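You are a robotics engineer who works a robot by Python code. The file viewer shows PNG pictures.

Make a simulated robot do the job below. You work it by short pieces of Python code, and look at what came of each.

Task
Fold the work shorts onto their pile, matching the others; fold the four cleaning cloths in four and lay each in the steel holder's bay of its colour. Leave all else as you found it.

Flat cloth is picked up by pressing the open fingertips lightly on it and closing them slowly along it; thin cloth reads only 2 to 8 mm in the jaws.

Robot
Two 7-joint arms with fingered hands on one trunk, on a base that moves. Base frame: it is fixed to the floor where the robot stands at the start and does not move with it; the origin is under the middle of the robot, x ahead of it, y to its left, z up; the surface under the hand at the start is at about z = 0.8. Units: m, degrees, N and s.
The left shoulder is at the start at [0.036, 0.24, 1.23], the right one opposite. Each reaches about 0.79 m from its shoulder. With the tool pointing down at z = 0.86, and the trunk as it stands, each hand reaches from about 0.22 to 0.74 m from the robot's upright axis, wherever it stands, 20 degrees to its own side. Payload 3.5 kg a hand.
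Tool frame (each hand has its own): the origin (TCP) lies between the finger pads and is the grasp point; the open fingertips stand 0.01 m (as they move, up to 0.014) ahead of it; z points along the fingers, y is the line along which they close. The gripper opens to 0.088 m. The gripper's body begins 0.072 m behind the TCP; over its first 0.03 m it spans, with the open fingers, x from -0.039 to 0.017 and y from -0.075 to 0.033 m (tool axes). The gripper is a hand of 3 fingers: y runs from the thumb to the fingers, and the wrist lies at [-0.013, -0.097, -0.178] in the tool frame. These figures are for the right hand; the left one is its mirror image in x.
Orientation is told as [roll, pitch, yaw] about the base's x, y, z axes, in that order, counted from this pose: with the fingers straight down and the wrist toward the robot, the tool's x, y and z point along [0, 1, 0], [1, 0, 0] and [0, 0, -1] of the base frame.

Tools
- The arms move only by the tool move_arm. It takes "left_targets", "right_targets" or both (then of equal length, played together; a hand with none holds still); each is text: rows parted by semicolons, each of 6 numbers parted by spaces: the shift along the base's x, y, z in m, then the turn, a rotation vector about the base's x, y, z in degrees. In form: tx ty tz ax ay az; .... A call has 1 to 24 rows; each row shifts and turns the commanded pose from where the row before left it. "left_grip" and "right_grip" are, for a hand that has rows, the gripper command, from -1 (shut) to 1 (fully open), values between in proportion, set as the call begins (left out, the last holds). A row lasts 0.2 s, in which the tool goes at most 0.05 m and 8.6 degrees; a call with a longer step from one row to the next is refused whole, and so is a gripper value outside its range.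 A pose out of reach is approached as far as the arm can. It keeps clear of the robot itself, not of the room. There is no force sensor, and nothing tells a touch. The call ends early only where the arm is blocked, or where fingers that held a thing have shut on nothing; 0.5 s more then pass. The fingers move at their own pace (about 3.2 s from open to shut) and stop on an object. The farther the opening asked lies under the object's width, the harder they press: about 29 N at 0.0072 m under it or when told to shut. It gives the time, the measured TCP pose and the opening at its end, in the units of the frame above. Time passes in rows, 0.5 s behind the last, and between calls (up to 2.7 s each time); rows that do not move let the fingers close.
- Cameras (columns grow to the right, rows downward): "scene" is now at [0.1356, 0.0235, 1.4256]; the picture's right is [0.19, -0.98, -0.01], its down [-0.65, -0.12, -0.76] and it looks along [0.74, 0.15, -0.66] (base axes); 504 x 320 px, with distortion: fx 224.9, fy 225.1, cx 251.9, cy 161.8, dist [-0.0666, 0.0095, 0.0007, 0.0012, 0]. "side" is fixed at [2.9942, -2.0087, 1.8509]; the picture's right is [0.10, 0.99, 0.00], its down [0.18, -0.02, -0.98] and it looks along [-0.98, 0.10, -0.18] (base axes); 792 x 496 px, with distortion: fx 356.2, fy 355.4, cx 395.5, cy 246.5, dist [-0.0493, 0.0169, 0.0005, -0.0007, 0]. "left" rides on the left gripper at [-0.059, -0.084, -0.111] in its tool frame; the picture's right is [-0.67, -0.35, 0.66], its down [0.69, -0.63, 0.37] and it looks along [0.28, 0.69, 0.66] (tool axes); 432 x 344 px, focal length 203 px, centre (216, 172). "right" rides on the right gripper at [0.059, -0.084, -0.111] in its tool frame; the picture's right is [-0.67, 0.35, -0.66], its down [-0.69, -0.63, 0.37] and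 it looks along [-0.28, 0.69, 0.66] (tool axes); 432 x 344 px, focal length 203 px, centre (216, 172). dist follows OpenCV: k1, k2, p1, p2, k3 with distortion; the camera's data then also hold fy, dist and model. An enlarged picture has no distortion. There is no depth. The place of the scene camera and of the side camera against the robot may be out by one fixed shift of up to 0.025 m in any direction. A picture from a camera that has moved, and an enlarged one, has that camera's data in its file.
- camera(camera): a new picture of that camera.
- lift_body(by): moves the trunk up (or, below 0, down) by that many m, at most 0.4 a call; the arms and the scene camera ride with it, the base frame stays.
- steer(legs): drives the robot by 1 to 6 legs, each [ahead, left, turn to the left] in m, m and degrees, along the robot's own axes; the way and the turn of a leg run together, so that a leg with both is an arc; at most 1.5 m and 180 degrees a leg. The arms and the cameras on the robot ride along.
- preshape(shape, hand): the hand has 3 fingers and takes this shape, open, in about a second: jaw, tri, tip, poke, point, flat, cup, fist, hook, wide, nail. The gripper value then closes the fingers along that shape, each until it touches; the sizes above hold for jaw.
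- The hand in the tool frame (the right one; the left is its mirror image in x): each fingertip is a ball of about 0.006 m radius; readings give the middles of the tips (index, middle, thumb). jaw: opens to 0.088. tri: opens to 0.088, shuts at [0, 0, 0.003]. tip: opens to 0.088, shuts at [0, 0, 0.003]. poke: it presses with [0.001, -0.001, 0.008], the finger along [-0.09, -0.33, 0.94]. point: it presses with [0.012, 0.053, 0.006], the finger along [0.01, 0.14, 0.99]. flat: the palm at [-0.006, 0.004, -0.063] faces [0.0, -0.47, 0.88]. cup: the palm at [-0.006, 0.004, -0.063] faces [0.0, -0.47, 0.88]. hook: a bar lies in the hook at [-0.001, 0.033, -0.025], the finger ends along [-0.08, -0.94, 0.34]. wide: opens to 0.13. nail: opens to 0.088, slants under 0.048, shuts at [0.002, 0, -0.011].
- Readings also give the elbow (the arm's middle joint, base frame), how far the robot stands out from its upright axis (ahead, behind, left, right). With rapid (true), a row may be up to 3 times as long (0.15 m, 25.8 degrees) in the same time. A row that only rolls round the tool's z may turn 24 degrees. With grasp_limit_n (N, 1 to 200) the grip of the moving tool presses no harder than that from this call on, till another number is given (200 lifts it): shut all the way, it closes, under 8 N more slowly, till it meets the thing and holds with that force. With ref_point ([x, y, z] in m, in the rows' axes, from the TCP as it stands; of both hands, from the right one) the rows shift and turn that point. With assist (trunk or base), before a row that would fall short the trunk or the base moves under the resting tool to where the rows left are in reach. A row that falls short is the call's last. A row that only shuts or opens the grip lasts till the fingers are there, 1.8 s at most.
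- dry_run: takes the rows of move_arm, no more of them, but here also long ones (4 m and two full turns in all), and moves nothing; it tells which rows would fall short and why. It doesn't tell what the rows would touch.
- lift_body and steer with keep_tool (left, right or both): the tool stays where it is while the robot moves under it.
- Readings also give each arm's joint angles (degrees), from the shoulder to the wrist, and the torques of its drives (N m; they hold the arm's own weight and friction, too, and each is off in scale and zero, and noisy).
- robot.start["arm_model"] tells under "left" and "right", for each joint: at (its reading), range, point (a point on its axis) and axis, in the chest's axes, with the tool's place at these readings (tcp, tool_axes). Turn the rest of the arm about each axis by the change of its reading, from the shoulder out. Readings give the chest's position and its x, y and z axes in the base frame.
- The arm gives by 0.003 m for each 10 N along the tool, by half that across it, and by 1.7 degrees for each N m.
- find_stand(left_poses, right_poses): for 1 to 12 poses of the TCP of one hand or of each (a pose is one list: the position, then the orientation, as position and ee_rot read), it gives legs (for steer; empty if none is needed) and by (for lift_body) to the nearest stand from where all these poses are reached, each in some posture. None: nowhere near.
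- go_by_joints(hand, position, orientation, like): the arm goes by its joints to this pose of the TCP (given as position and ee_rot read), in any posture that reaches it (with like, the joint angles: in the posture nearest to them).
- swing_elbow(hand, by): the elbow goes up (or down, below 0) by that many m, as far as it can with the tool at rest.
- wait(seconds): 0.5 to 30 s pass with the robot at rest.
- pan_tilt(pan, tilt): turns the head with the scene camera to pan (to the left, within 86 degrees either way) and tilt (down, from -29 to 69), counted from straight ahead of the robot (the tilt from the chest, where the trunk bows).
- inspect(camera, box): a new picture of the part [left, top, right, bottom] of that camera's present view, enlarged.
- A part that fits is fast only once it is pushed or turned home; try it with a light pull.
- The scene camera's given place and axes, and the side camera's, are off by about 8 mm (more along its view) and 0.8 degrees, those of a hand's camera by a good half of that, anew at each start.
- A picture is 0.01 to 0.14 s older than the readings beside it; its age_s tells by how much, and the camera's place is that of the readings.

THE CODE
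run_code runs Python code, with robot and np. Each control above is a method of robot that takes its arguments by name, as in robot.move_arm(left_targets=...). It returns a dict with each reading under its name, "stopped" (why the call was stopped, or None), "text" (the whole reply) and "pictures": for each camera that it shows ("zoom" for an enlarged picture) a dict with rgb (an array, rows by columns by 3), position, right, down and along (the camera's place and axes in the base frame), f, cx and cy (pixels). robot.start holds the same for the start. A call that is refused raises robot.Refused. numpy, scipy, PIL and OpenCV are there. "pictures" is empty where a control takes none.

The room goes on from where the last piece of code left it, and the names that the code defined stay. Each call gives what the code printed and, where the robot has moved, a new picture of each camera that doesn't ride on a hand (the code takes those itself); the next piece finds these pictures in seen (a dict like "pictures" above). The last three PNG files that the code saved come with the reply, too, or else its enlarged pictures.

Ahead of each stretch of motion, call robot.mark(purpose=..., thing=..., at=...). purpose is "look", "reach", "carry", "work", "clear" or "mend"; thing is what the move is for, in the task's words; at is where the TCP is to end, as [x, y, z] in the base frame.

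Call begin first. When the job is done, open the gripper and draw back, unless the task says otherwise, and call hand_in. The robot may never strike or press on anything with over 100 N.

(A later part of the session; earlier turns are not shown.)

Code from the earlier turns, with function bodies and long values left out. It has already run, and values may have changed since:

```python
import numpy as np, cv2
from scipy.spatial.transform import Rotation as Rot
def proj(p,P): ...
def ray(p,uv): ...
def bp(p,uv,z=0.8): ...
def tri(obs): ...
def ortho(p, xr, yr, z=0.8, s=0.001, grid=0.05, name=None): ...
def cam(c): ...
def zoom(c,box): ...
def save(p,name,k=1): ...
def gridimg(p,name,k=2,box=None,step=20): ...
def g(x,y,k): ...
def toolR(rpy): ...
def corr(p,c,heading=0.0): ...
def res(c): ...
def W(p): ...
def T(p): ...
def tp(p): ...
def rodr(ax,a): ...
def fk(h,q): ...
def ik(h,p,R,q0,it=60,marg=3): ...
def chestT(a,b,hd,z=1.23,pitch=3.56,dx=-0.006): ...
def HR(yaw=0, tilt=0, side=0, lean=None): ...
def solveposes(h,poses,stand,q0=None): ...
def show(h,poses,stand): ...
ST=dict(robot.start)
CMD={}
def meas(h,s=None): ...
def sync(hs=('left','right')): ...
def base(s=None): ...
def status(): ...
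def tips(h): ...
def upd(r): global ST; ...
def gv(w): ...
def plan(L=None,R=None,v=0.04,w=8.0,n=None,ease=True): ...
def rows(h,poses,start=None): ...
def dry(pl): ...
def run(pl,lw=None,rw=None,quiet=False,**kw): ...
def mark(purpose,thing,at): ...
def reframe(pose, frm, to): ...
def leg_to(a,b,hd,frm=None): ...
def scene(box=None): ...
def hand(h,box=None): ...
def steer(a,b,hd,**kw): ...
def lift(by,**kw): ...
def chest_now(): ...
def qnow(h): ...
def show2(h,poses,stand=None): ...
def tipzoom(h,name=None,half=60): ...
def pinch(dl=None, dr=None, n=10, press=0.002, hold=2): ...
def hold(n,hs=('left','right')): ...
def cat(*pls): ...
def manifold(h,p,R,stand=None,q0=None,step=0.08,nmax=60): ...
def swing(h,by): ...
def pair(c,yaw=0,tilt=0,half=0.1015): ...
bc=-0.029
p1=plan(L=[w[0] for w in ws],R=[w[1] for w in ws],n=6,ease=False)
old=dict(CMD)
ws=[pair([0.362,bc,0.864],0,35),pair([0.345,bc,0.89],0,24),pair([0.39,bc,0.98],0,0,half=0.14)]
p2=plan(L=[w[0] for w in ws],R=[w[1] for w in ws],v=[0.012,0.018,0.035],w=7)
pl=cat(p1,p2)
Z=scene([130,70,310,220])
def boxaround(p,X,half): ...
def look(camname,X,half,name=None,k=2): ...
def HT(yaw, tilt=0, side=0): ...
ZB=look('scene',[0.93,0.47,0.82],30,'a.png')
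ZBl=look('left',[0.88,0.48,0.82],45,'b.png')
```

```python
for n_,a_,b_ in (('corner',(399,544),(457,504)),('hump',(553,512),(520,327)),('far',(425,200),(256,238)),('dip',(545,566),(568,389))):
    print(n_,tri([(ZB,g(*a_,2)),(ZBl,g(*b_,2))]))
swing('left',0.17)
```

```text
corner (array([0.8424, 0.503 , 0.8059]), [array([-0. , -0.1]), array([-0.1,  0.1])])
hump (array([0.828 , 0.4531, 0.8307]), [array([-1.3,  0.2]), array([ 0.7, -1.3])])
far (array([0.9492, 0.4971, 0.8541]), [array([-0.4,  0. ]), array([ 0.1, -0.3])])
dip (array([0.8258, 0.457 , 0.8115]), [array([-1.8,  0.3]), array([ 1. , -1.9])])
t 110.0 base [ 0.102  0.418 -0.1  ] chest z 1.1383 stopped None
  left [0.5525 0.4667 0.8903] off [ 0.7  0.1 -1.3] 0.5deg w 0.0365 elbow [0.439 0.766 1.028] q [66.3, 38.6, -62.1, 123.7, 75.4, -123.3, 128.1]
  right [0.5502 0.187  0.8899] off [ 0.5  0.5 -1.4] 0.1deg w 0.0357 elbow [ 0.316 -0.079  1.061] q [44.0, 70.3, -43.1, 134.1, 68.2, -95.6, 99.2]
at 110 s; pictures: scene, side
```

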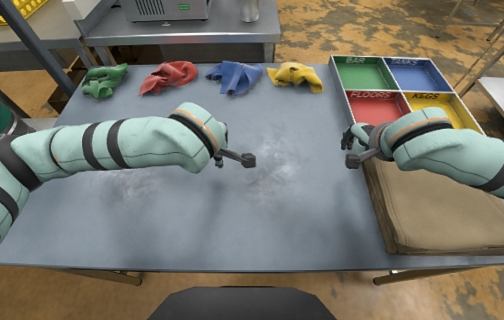

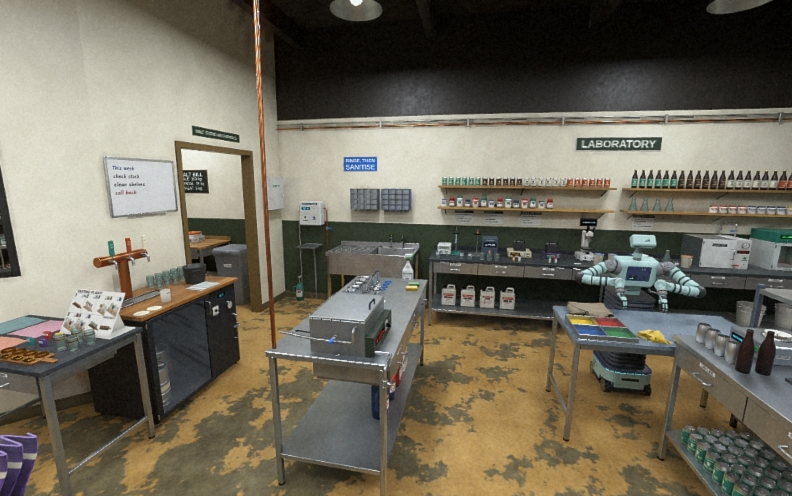

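```python
for nm,R_ in (('-30,0',HT(-30)),('-30,10',HT(-30,10)),('-30,15',HT(-30,15)),('-30,10,8',HT(-30,10,8)),('-20,12',HT(-20,12)),('-35,20',HT(-35,20))):
    print(nm); show2('left',[([0.848,0.499,0.812],R_)])
pl=plan(L=[([0.72,0.50,0.89],HT(-18,10)),([0.835,0.506,0.85],HT(-30,15,4))],v=[0.04,0.03]); dry(pl)
```

```text
-30,0
   left [0.848 0.499 0.812] err 0.032 [ 80.  16. -65.  22.  97. -46.  -2.] elbow [0.47 0.63 1.05] wrist [0.74 0.56 0.98]
-30,10
   left [0.848 0.499 0.812] err 0.002 [ 81.  12. -56.  11. 102. -36. -23.] elbow [0.47 0.61 1.06] wrist [0.74 0.57 0.97]
-30,15
   left [0.848 0.499 0.812] err 0.000 [ 77.  20. -67.  28. 100. -27. -13.] elbow [0.47 0.66 1.04] wrist [0.73 0.58 0.96]
-30,10,8
   left [0.848 0.499 0.812] err 0.000 [ 79.  18. -67.  28.  80. -32.   3.] elbow [0.47 0.64 1.05] wrist [0.73 0.55 0.97]
-20,12
   left [0.848 0.499 0.812] err 0.000 [ 77.  20. -65.  32.  72. -32.  22.] elbow [0.47 0.65 1.04] wrist [0.73 0.56 0.97]
-35,20
   left [0.848 0.499 0.812] err 0.000 [ 75.  21. -63.  28. 116. -25. -36.] elbow [0.47 0.66 1.03] wrist [0.73 0.6  0.95]
10 rows; dry: every row is in reach
left fingertips at the last pose, as now bent (base frame): [[0.962, 0.211, 0.852], [0.973, 0.22, 0.853], [0.935, 0.249, 0.839]]
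at 110 s; pictures: scene, side
```

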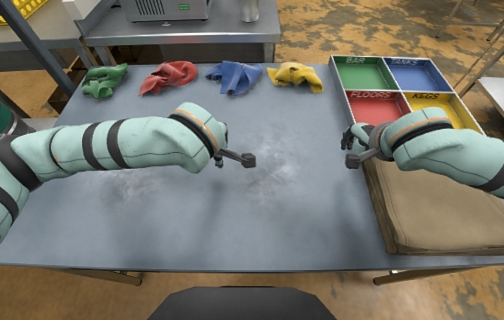

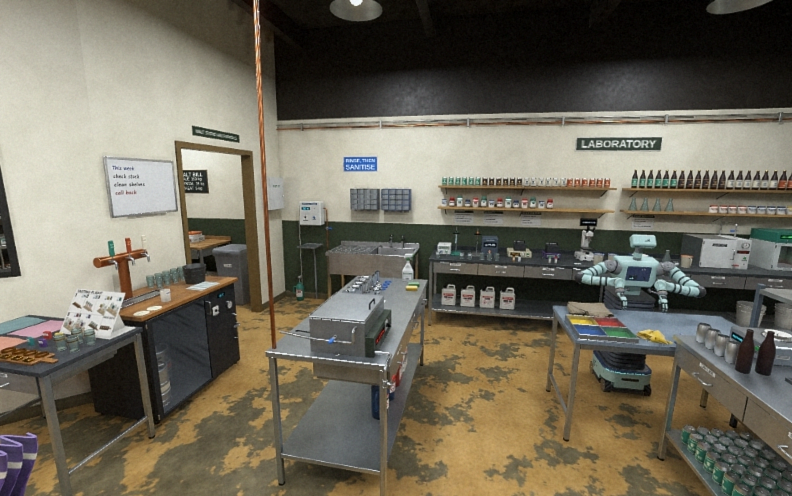

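```python
def scoop_pose(Rm,F,w,zt):
    f=Rm@np.array([0,w/2+0.006,0.003]); t=Rm@np.array([0,-w/2-0.006,0.003])
    return np.array([F[0]-f[0],F[1]-f[1],zt-t[2]]),Rm
Rg=HT(-30,14,5); Fg=np.array([0.8424,0.503])+0.028*np.array([np.cos(np.radians(-36)),np.sin(np.radians(-36))])
pg=scoop_pose(Rg,Fg,0.03,0.8062); print(pg[0])
pl=plan(L=[([0.72,0.50,0.885],HT(-18,10)),(pg[0]+[-0.008,0.004,0.022],Rg)],v=[0.04,0.03]); run(pl,lw=0.03)
print(tips('left'))
Zl=tipzoom('left','a.png',80); Zs=look('scene',[0.85,0.49,0.82],27,'b.png')
```

```text
[0.8468 0.4971 0.8142]
t 112.4 base [ 0.103  0.418 -0.1  ] chest z 1.1383 stopped None
  left [0.8405 0.5021 0.835 ] off [ 1.8  1.  -1.2] 0.5deg w 0.0296 elbow [0.465 0.697 1.043] q [74.2, 27.0, -61.4, 46.7, 68.0, -34.2, 16.9]
  right [0.5503 0.187  0.8899] off [ 0.6  0.5 -1.4] 0.1deg w 0.0357 elbow [ 0.316 -0.079  1.061] q [44.0, 70.4, -43.0, 134.2, 68.2, -95.7, 99.3]
[[0.8566 0.4873 0.8359]
 [0.8635 0.4992 0.8377]
 [0.8232 0.5124 0.8284]]
at 112 s; pictures: scene, side, a.png, b.png
```

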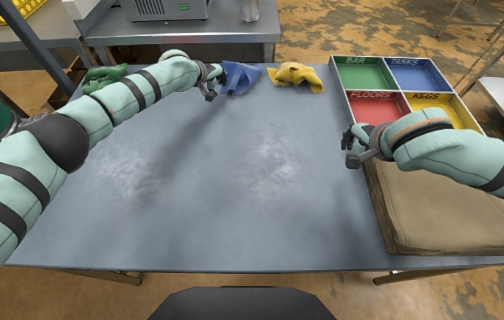

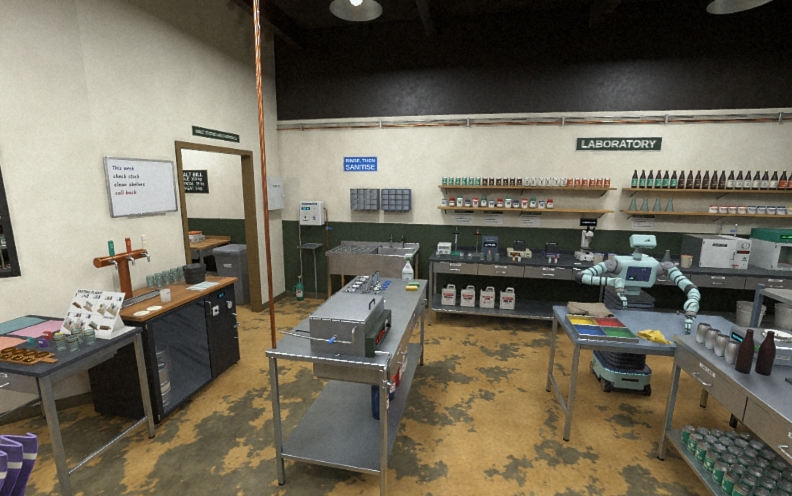

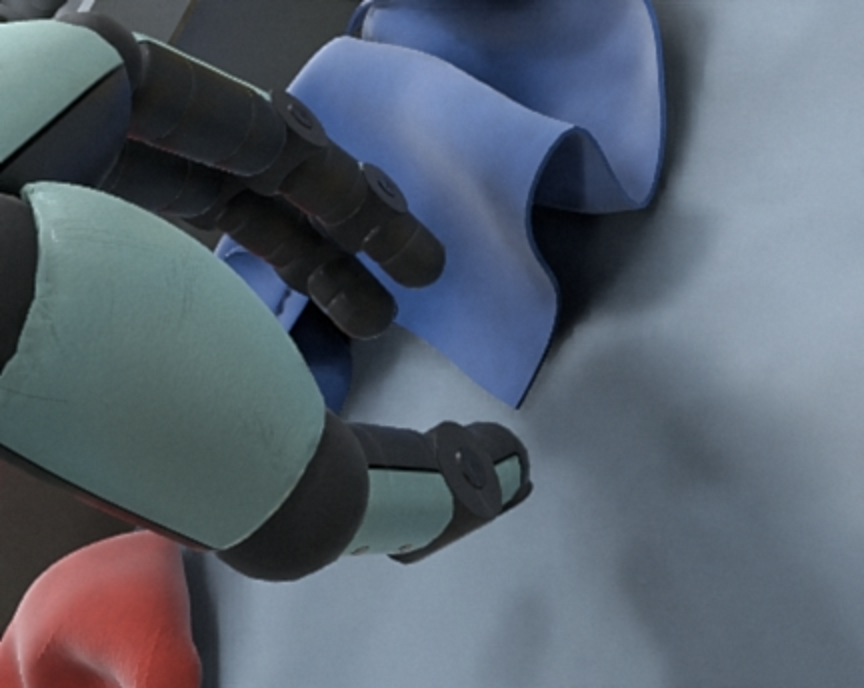

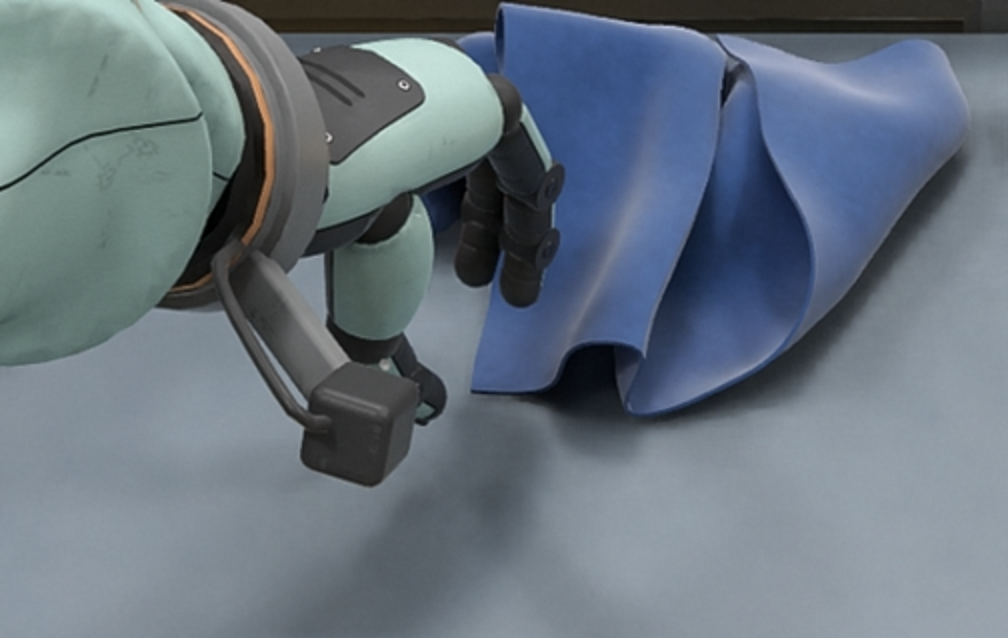

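```python
X,e=tri([(Zl,g(519,408,2)),(Zs,g(471,392,2))]); print(X,e, tri([(Zl,g(519,408,2)),(ZBl,g(457,504,2))]))
print((proj(Zl,tips('left'))+.5)*2,(proj(Zs,tips('left'))+.5)*2)
def scoop(h,Rm,F,w,zt,wend=0.002,hold=2):
    n=int(np.ceil((w-wend)/0.0055))
    ps=[scoop_pose(Rm,F,max(w-0.0055*i,wend),zt) for i in range(1,n+1+hold)]
    return run({h:ps},**{h[0]+'w':0})
Fg=X[:2]+0.028*np.array([np.cos(np.radians(-36)),np.sin(np.radians(-36))])
run(plan(L=[scoop_pose(Rg,Fg,0.03,0.8065)],v=0.009)); print(tips('left'))
tipzoom('left','a.png',80)
```

```text
[0.8422 0.5043 0.8088] [array([7.4, 0.1]), array([-2.3, -4.5])] (array([0.8605, 0.507 , 0.7969]), [array([0.4, 1.4]), array([-0.1, -1. ])])
[[426.5583 252.7774]
 [375.9535 298.0639]
 [490.8534 453.0604]] [[521.1309 268.8939]
 [478.6546 246.5653]
 [422.5395 373.3608]]
t 113.7 base [ 0.102  0.418 -0.1  ] chest z 1.1384 stopped None
  left [0.8478 0.4984 0.8159] off [ 1.2 -0.   1.4] 0.4deg w 0.0311 elbow [0.466 0.668 1.038] q [74.9, 21.3, -60.4, 35.4, 74.2, -30.3, 5.1]
  right [0.5498 0.1869 0.89  ] off [ 0.   0.3 -1.3] 0.1deg w 0.0357 elbow [ 0.316 -0.079  1.061] q [44.0, 70.2, -43.1, 134.0, 68.1, -95.6, 99.1]
[[0.8638 0.4836 0.8168]
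 [0.8708 0.4955 0.8186]
 [0.8304 0.5088 0.8093]]
at 114 s; pictures: scene, side, a.png
```

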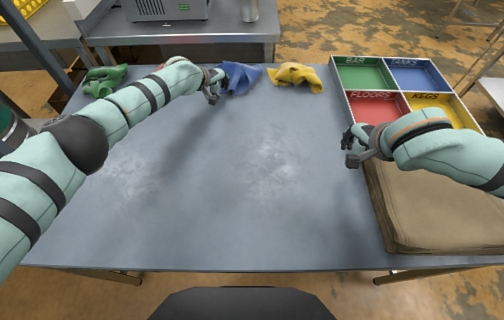

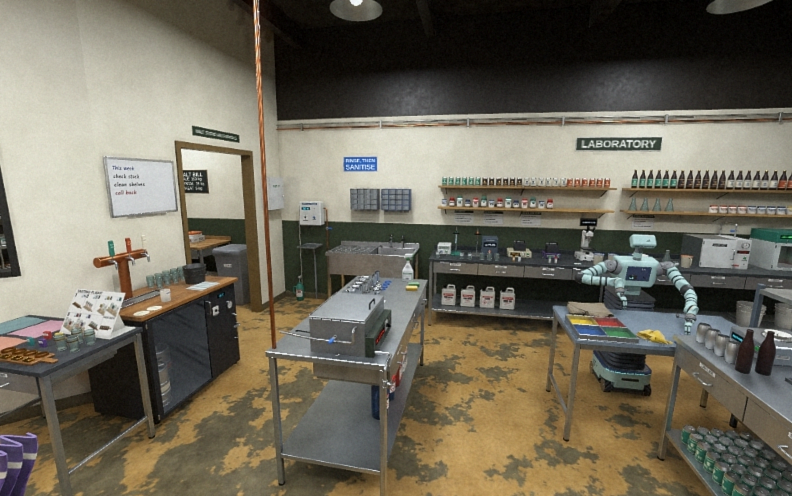

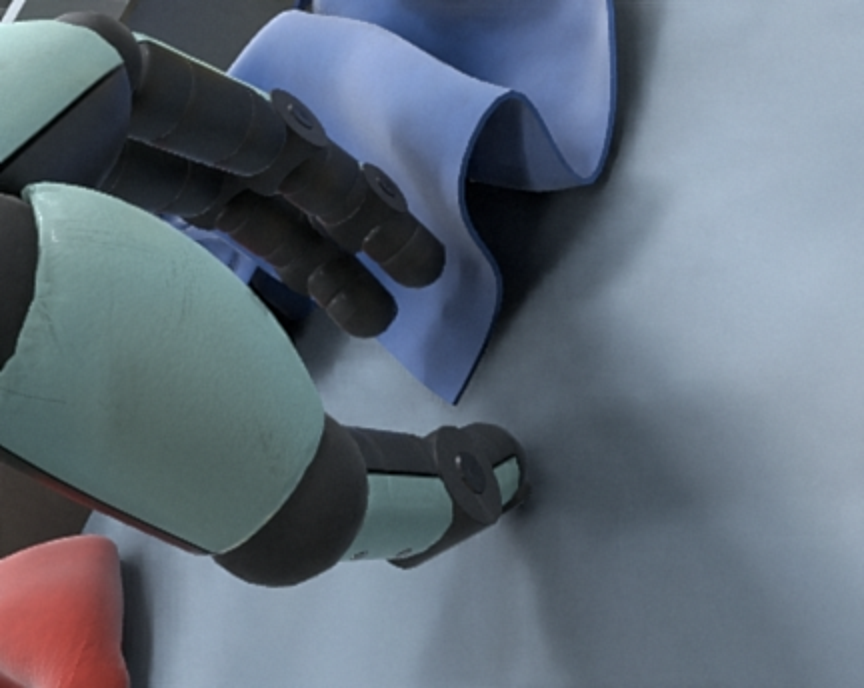

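```python
scoop('left',Rg,Fg,0.03,0.8068); print(tips('left'))
tipzoom('left','a.png',80); look('scene',[0.85,0.49,0.82],27,'b.png')
```

```text
t 116.6 base [ 0.102  0.418 -0.1  ] chest z 1.1383 stopped None
  left [0.8593 0.49   0.8107] off [ 1.1 -1.5 -0.7] 0.6deg w 0.0 elbow [0.465 0.61  1.042] q [76.0, 7.8, -16.6, 15.6, 55.9, -33.5, -21.6]
  right [0.5503 0.1867 0.8897] off [ 0.6  0.2 -1.6] 0.1deg w 0.0357 elbow [ 0.316 -0.079  1.061] q [44.0, 70.3, -43.1, 134.0, 68.2, -95.6, 99.1]
[[0.8535 0.4872 0.8076]
 [0.8638 0.4992 0.807 ]
 [0.8599 0.4929 0.8085]]
at 117 s; pictures: scene, side, a.png, b.png
```

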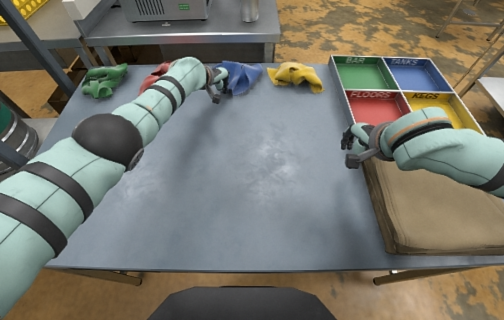

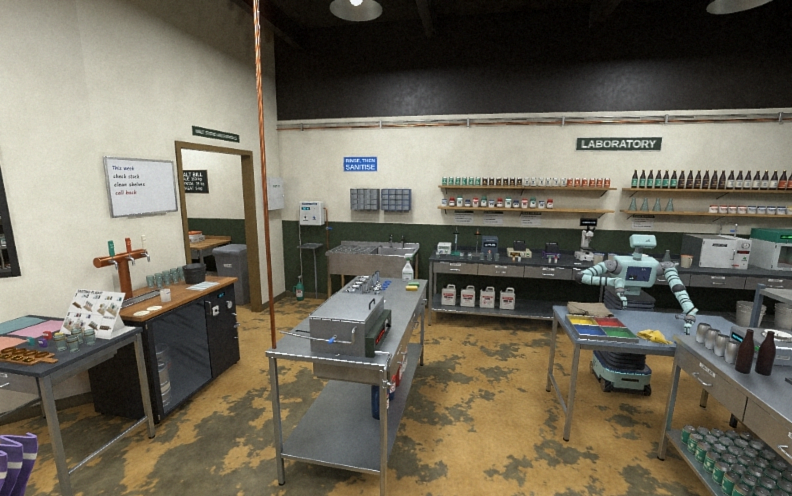

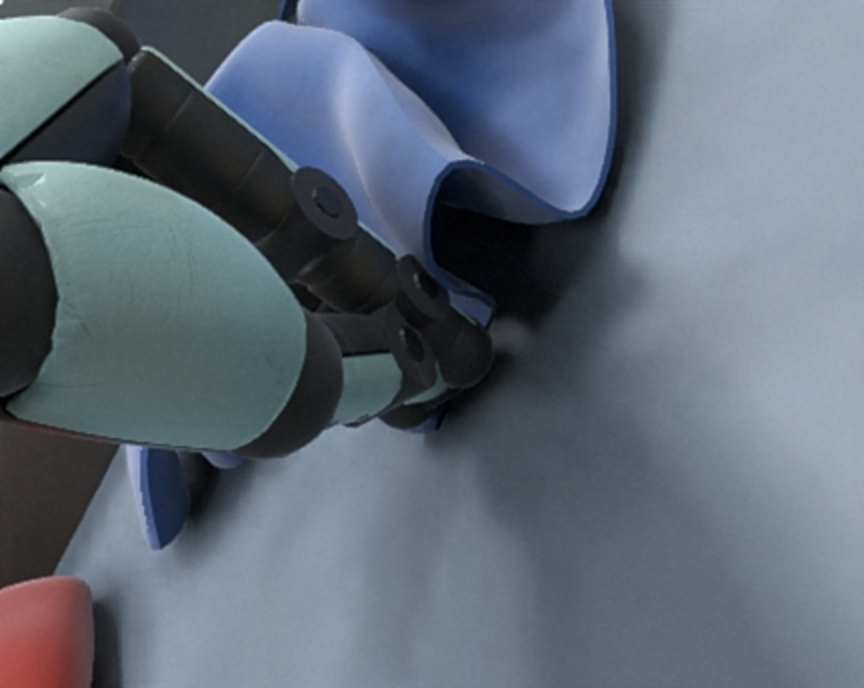

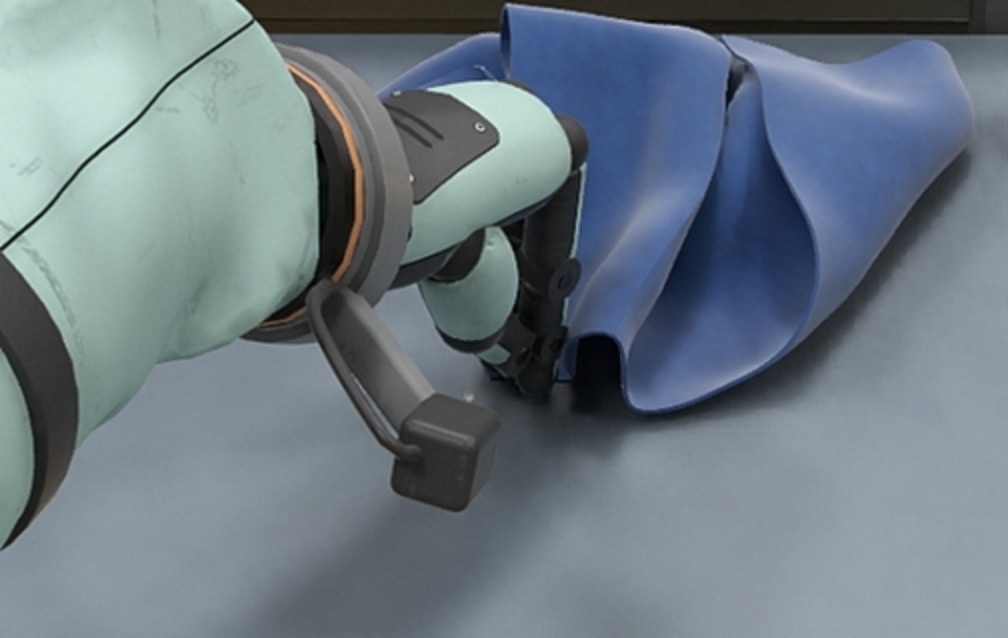

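```python
mark('mend','blue cleaning cloth',[0.86,0.49,0.81])
run(plan(L=[([0.848,0.497,0.845],HT(-32,12,3))],v=0.008),lw=0.04,quiet=True)
steer(0.10,0.418,-16,keep_tool='both')
Zl=tipzoom('left','a.png',80); Zs=look('scene',[0.85,0.49,0.82],27,'b.png')
show2('left',[([0.875,0.48,0.81],HT(-35))])
```

```text
t 121.5 base [  0.1     0.417 -15.6  ] chest z 1.1384 stopped None
  left [0.849  0.4998 0.8424] off [0. 0. 0.] 0.0deg w 0.0382 elbow [0.475 0.692 0.962] q [48.1, 34.0, -13.2, 68.1, 56.4, -60.8, 11.4]
  right [0.5509 0.1889 0.8896] off [0. 0. 0.] 0.0deg w 0.0357 elbow [ 0.281 -0.051  1.022] q [58.6, 47.2, -51.5, 119.0, 68.0, -98.3, 88.4]
   left [0.875 0.48  0.81 ] err 0.000 [ 70.  26. -16.  25.  67. -59. -10.] elbow [0.53 0.6  1.04] wrist [0.8  0.55 0.99]
at 121 s; pictures: scene, side, a.png, b.png
```

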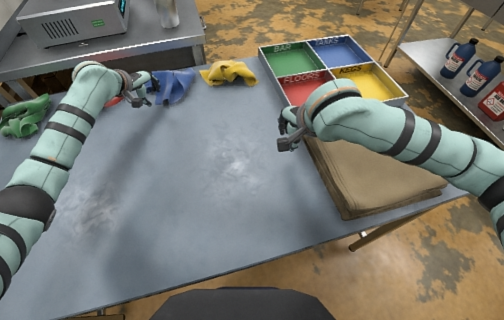

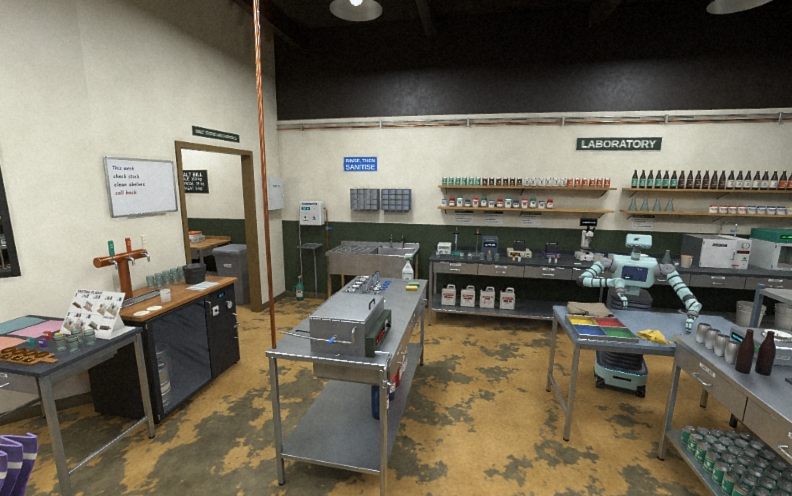

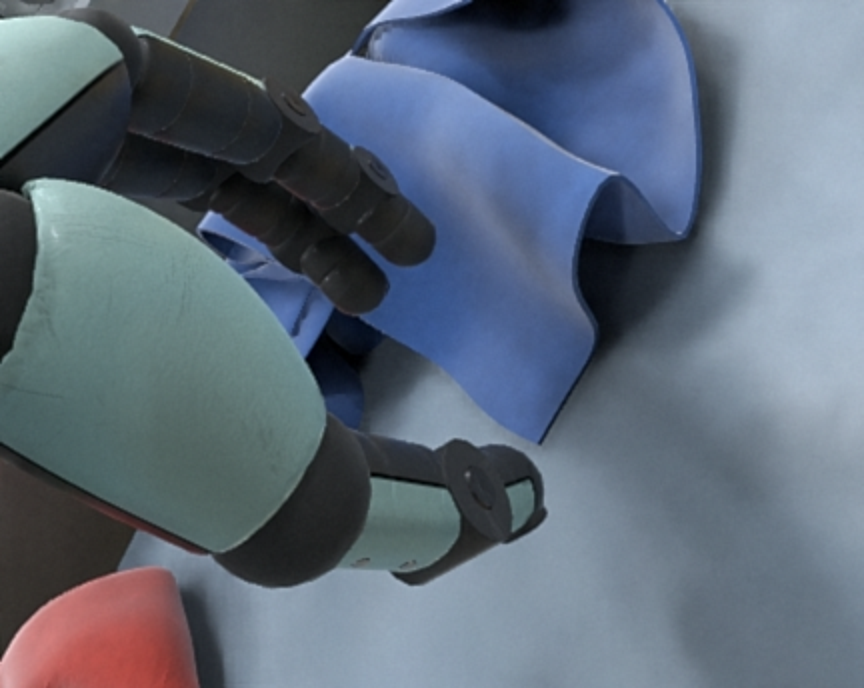

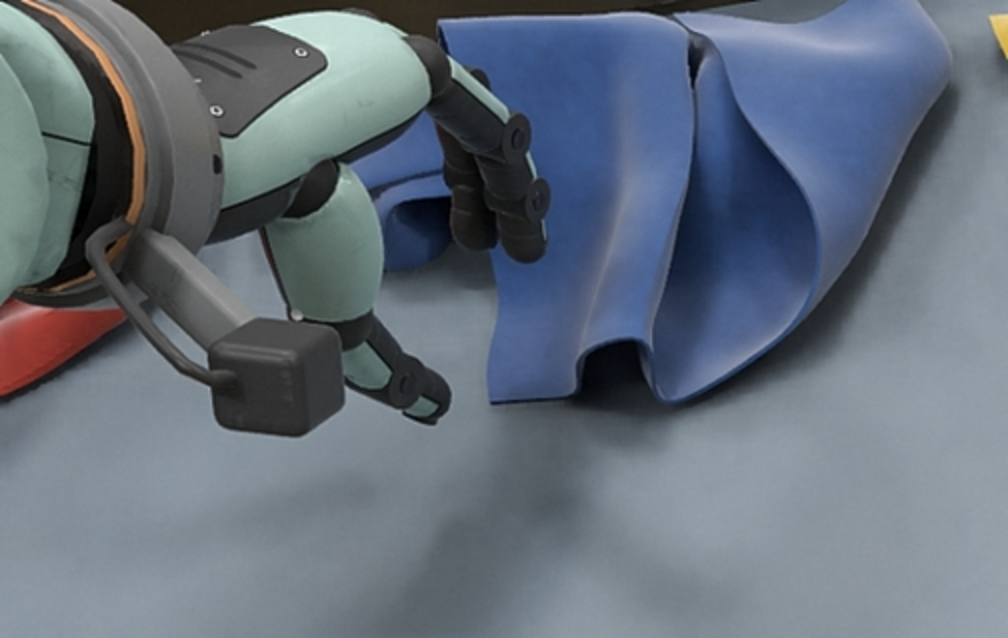

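```python
C=bp(Zl,g(541,444,2),0.802); print(C,bp(Zs,g(490,403,2),0.802),bp(Zl,g(598,340,2),0.802),bp(Zl,g(470,395,2),0.803))
def dirv(deg): return np.array([np.cos(np.radians(deg)),np.sin(np.radians(deg)),0])
yw=-32; w_=0.03
pc=C+dirv(yw)*(0.004+w_/2+0.006); pc[2]=0.8095
run(plan(L=[(pc+[0,0,0.018],HT(yw)),(pc,None)],v=[0.015,0.009]),lw=w_); print(tips('left'))
tipzoom('left','a.png',80)
```

```text
[0.8586 0.5079 0.802 ] [0.8476 0.5063 0.802 ] [0.8556 0.4842 0.802 ] [0.8847 0.5059 0.803 ]
t 123.0 base [  0.1     0.417 -15.6  ] chest z 1.1385 stopped None
  left [0.8813 0.4942 0.8113] off [ 1.5 -0.4  1.8] 0.1deg w 0.0294 elbow [0.525 0.611 1.038] q [69.4, 27.1, -14.7, 25.0, 64.5, -59.2, -7.6]
  right [0.5501 0.1888 0.89  ] off [-0.8 -0.1  0.4] 0.1deg w 0.0357 elbow [ 0.281 -0.051  1.022] q [58.5, 47.3, -51.5, 119.1, 68.0, -98.3, 88.4]
[[0.8959 0.4792 0.8082]
 [0.9038 0.4903 0.8081]
 [0.8635 0.5055 0.8087]]
at 123 s; pictures: scene, side, a.png
```

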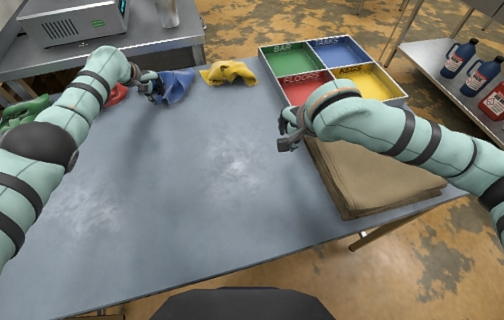

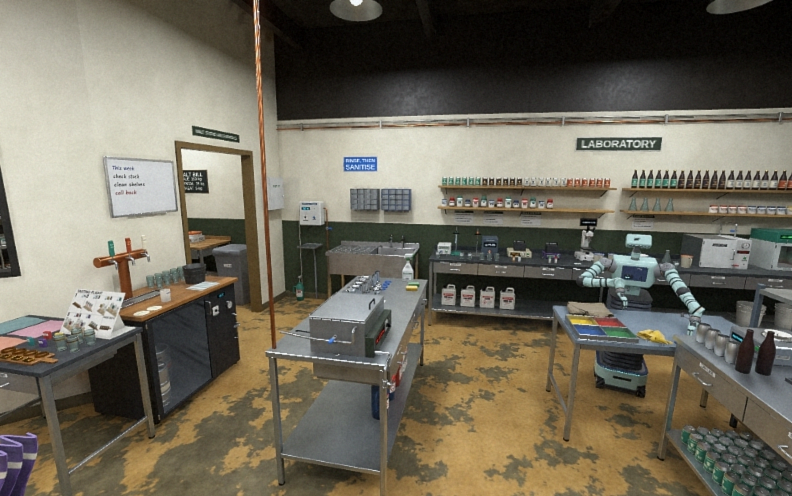

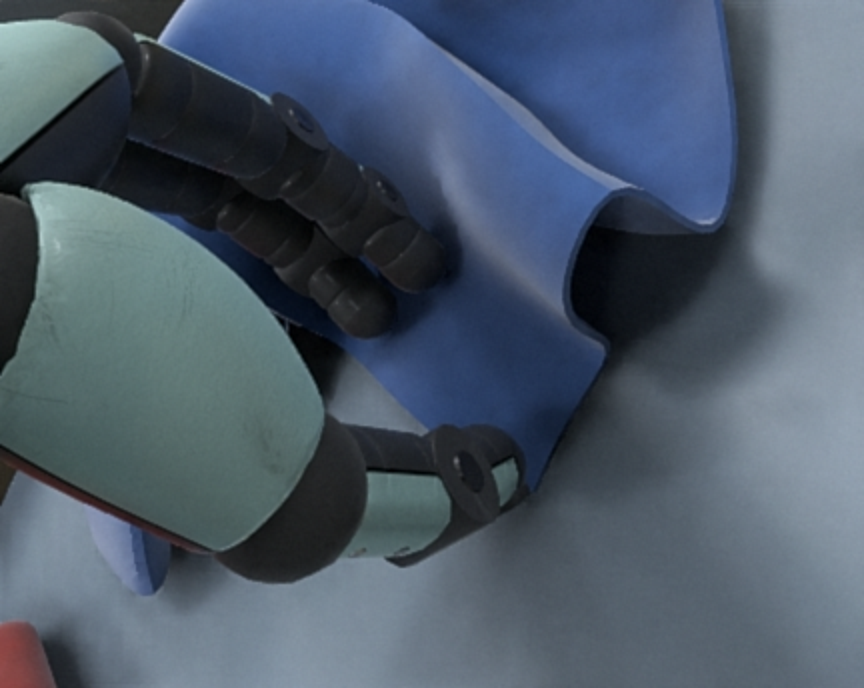

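```python
pinch(dl=[0,0,0],n=6,press=0.001); print(tips('left'))
tipzoom('left','a.png',80); look('scene',[0.88,0.49,0.82],27,'b.png')
```

```text
t 126.7 base [  0.1     0.417 -15.6  ] chest z 1.1384 stopped None
  left [0.8812 0.4934 0.8116] off [ 1.4 -1.2  3.1] 0.2deg w 0.0 elbow [0.525 0.609 1.04 ] q [69.9, 26.9, -14.6, 23.9, 64.6, -58.9, -8.1]
  right [0.55   0.1886 0.89  ] off [-0.9 -0.3  0.4] 0.1deg w 0.0357 elbow [ 0.282 -0.05   1.022] q [58.5, 47.2, -51.5, 119.0, 68.0, -98.3, 88.3]
[[0.8806 0.488  0.8081]
 [0.8867 0.5009 0.8079]
 [0.8737 0.4985 0.8085]]
at 127 s; pictures: scene, side, a.png, b.png
```

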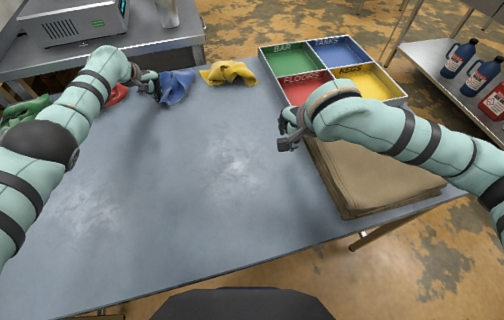

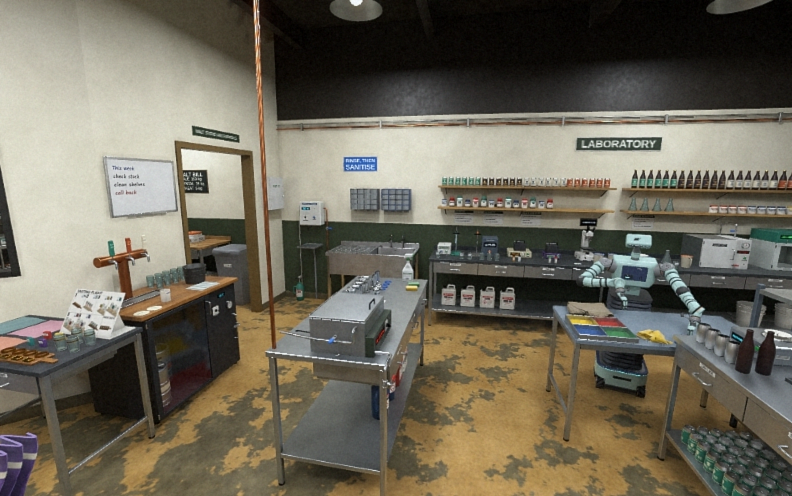

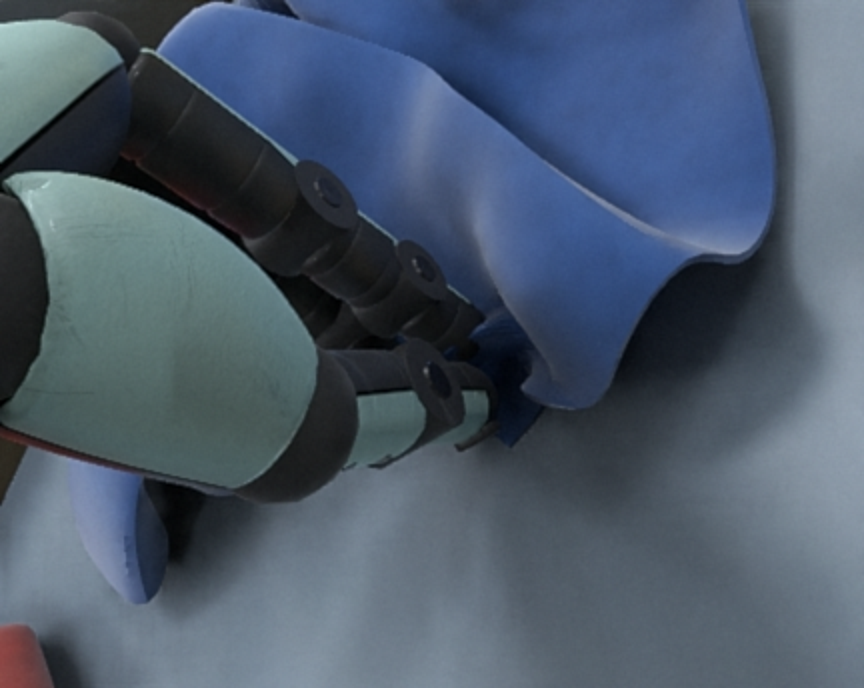

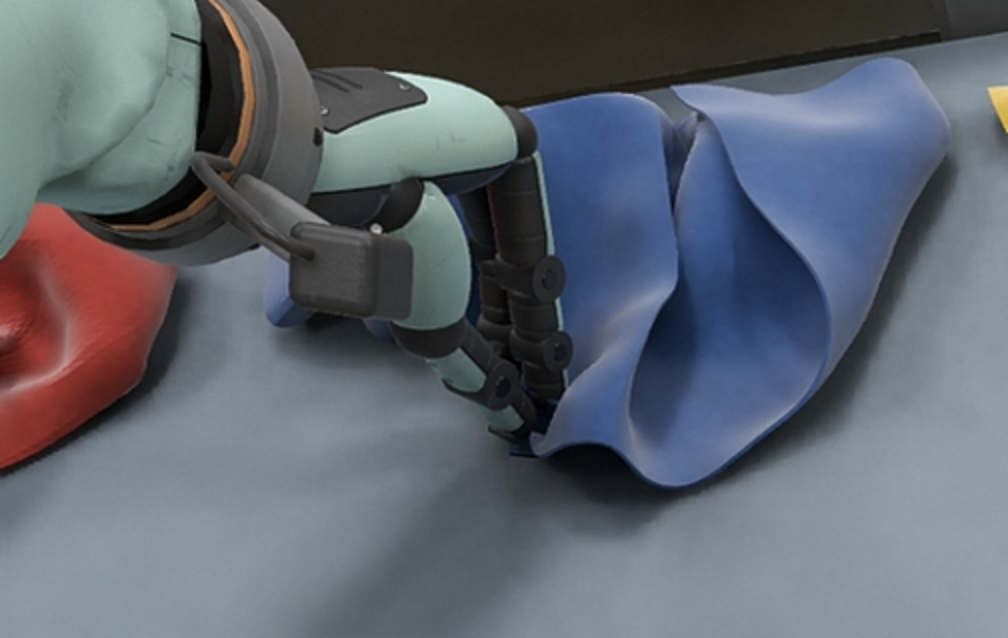

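```python
mark('work','blue cleaning cloth',[0.6,0.38,1.18])
run(plan(L=[([0.877,0.495,0.835],None),([0.845,0.485,0.90],HT(-28,5))],v=[0.01,0.025])); print(ST['left_fingertips'])
tipzoom('left','a.png',80); look('scene',[0.87,0.49,0.86],35,'b.png')
```

```text
t 129.2 base [  0.1     0.417 -15.6  ] chest z 1.1384 stopped None
  left [0.8449 0.4842 0.9007] off [-0.1 -0.8  0.7] 0.1deg w 0.0 elbow [0.5   0.675 0.997] q [56.6, 34.4, -13.4, 68.1, 61.7, -79.8, 25.8]
  right [0.5507 0.1889 0.8898] off [-0.2  0.   0.2] 0.1deg w 0.0357 elbow [ 0.281 -0.051  1.022] q [58.6, 47.3, -51.5, 119.1, 68.0, -98.3, 88.4]
[[-0.0052, 0.0025, 0.0047], [0.0093, 0.0009, 0.0031], [0.0003, -0.0091, 0.0031]]
at 129 s; pictures: scene, side, a.png, b.png
```

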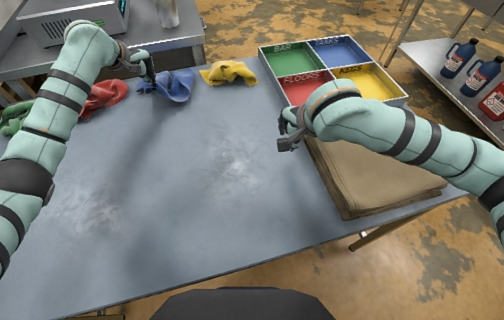

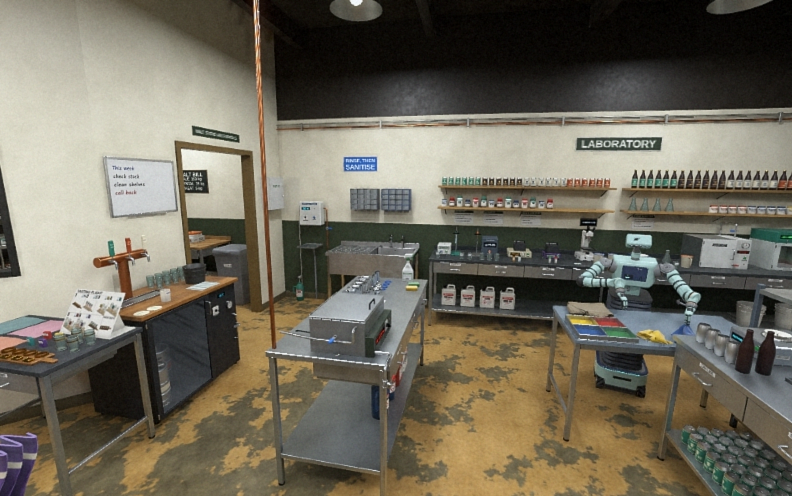

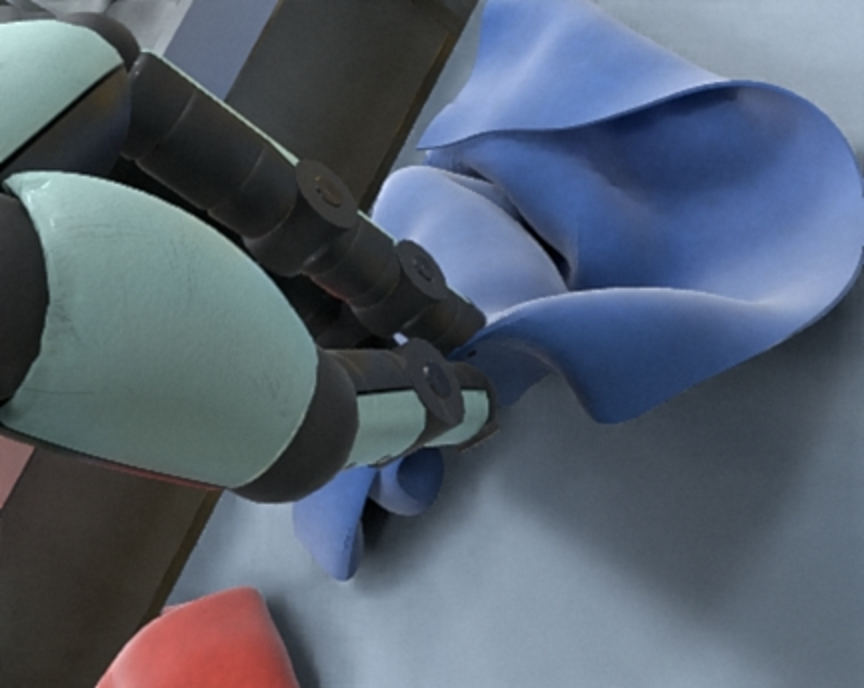

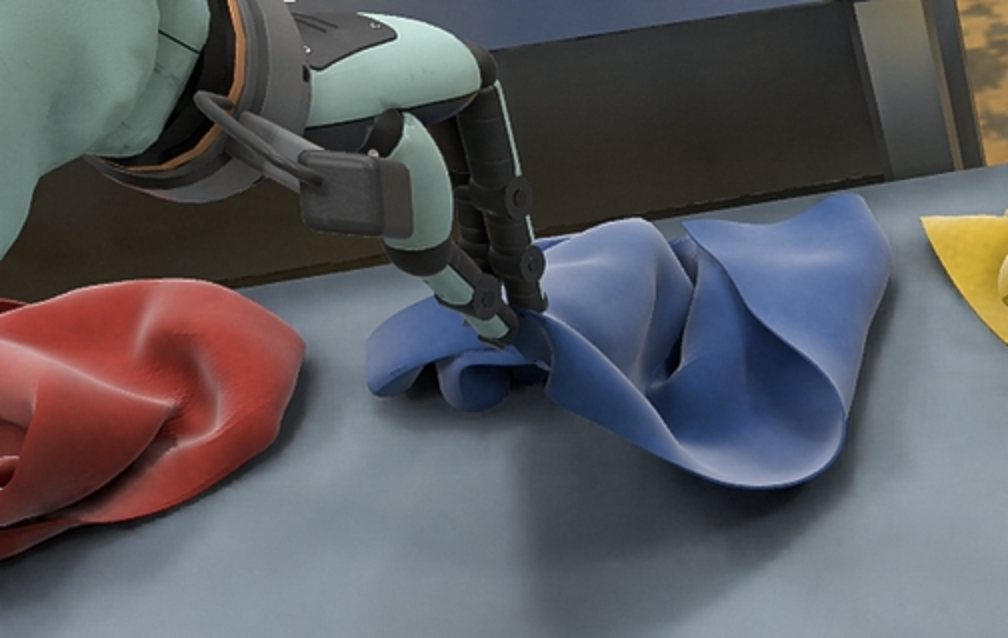

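```python
def RF(x,y,z,b=None):
    b=b or base(); return np.array([b[0],b[1],z])+Rot.from_euler('z',b[2],degrees=True).apply([x,y,0])
def toRF(P,b=None):
    b=b or base(); return Rot.from_euler('z',-b[2],degrees=True).apply(np.array(P)-[b[0],b[1],0])
def HF(yaw=0,tilt=0,side=0): return HT(base()[2]+yaw,tilt,side)
Lw=[([0.78,0.46,1.06],HT(-22,15)),(RF(0.54,0.10,1.20),HF(0,30,-10))]
Rw=[(RF(0.50,-0.12,0.93),HF(0,0,25)),(RF(0.52,-0.13,0.97),HF(0,0,55))]
show2('left',Lw); show2('right',Rw)
pl=plan(L=Lw,R=Rw,v=0.03); dry(pl); run(pl,rw=0.05)
upd(robot.wait(seconds=1.0))
Zs=look('scene',RF(0.54,0.10,1.0),90,'a.png'); Zd=look('side',RF(0.54,0.10,1.0),32,'b.png',1.5); Zr=hand('right'); save(Zr,'c.png',2)
```

```text
left [0.78 0.46 1.06] err 0.000 [  59.   39.  -10.   97.   66. -105.   57.] elbow [0.51 0.69 1.02] wrist [0.66 0.52 1.21]
   left [0.6468 0.3679 1.2   ] err 0.000 [  75.   31.  -16.  121.   77. -141.  105.] elbow [0.54 0.62 1.07] wrist [0.49 0.45 1.3 ]
   right [0.5491 0.1668 0.93  ] err 0.000 [ 49.  55. -38. 123.  70. -83.  98.] elbow [ 0.23 -0.08  1.02] wrist [0.43 0.11 1.09]
   right [0.5657 0.1517 0.97  ] err 0.000 [ 36.  57. -25. 116.  80. -50.  79.] elbow [ 0.18 -0.09  1.  ] wrist [0.43 0.03 1.06]
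14 rows; dry: every row is in reach
left fingertips at the last pose, as now bent (base frame): [[0.728, 0.148, 1.199], [0.734, 0.161, 1.197], [0.721, 0.158, 1.194]]
right fingertips at the last pose, as now bent (base frame): [[0.608, -0.034, 0.972], [0.604, -0.042, 0.961], [0.565, -0.011, 0.969]]
t 132.5 base [  0.1     0.417 -15.6  ] chest z 1.1384 stopped None
  left [0.6466 0.3656 1.2005] off [-0.2 -2.3  0.5] 0.2deg w 0.0 elbow [0.538 0.625 1.083] q [76.2, 33.2, -17.7, 120.9, 78.4, -139.5, 106.9]
  right [0.5656 0.1508 0.9699] off [-0.  -1.  -0.1] 0.3deg w 0.0489 elbow [ 0.176 -0.087  0.991] q [35.3, 55.8, -22.9, 116.0, 80.2, -51.9, 79.6]
at 137 s; pictures: scene, side, a.png, b.png, c.png
```

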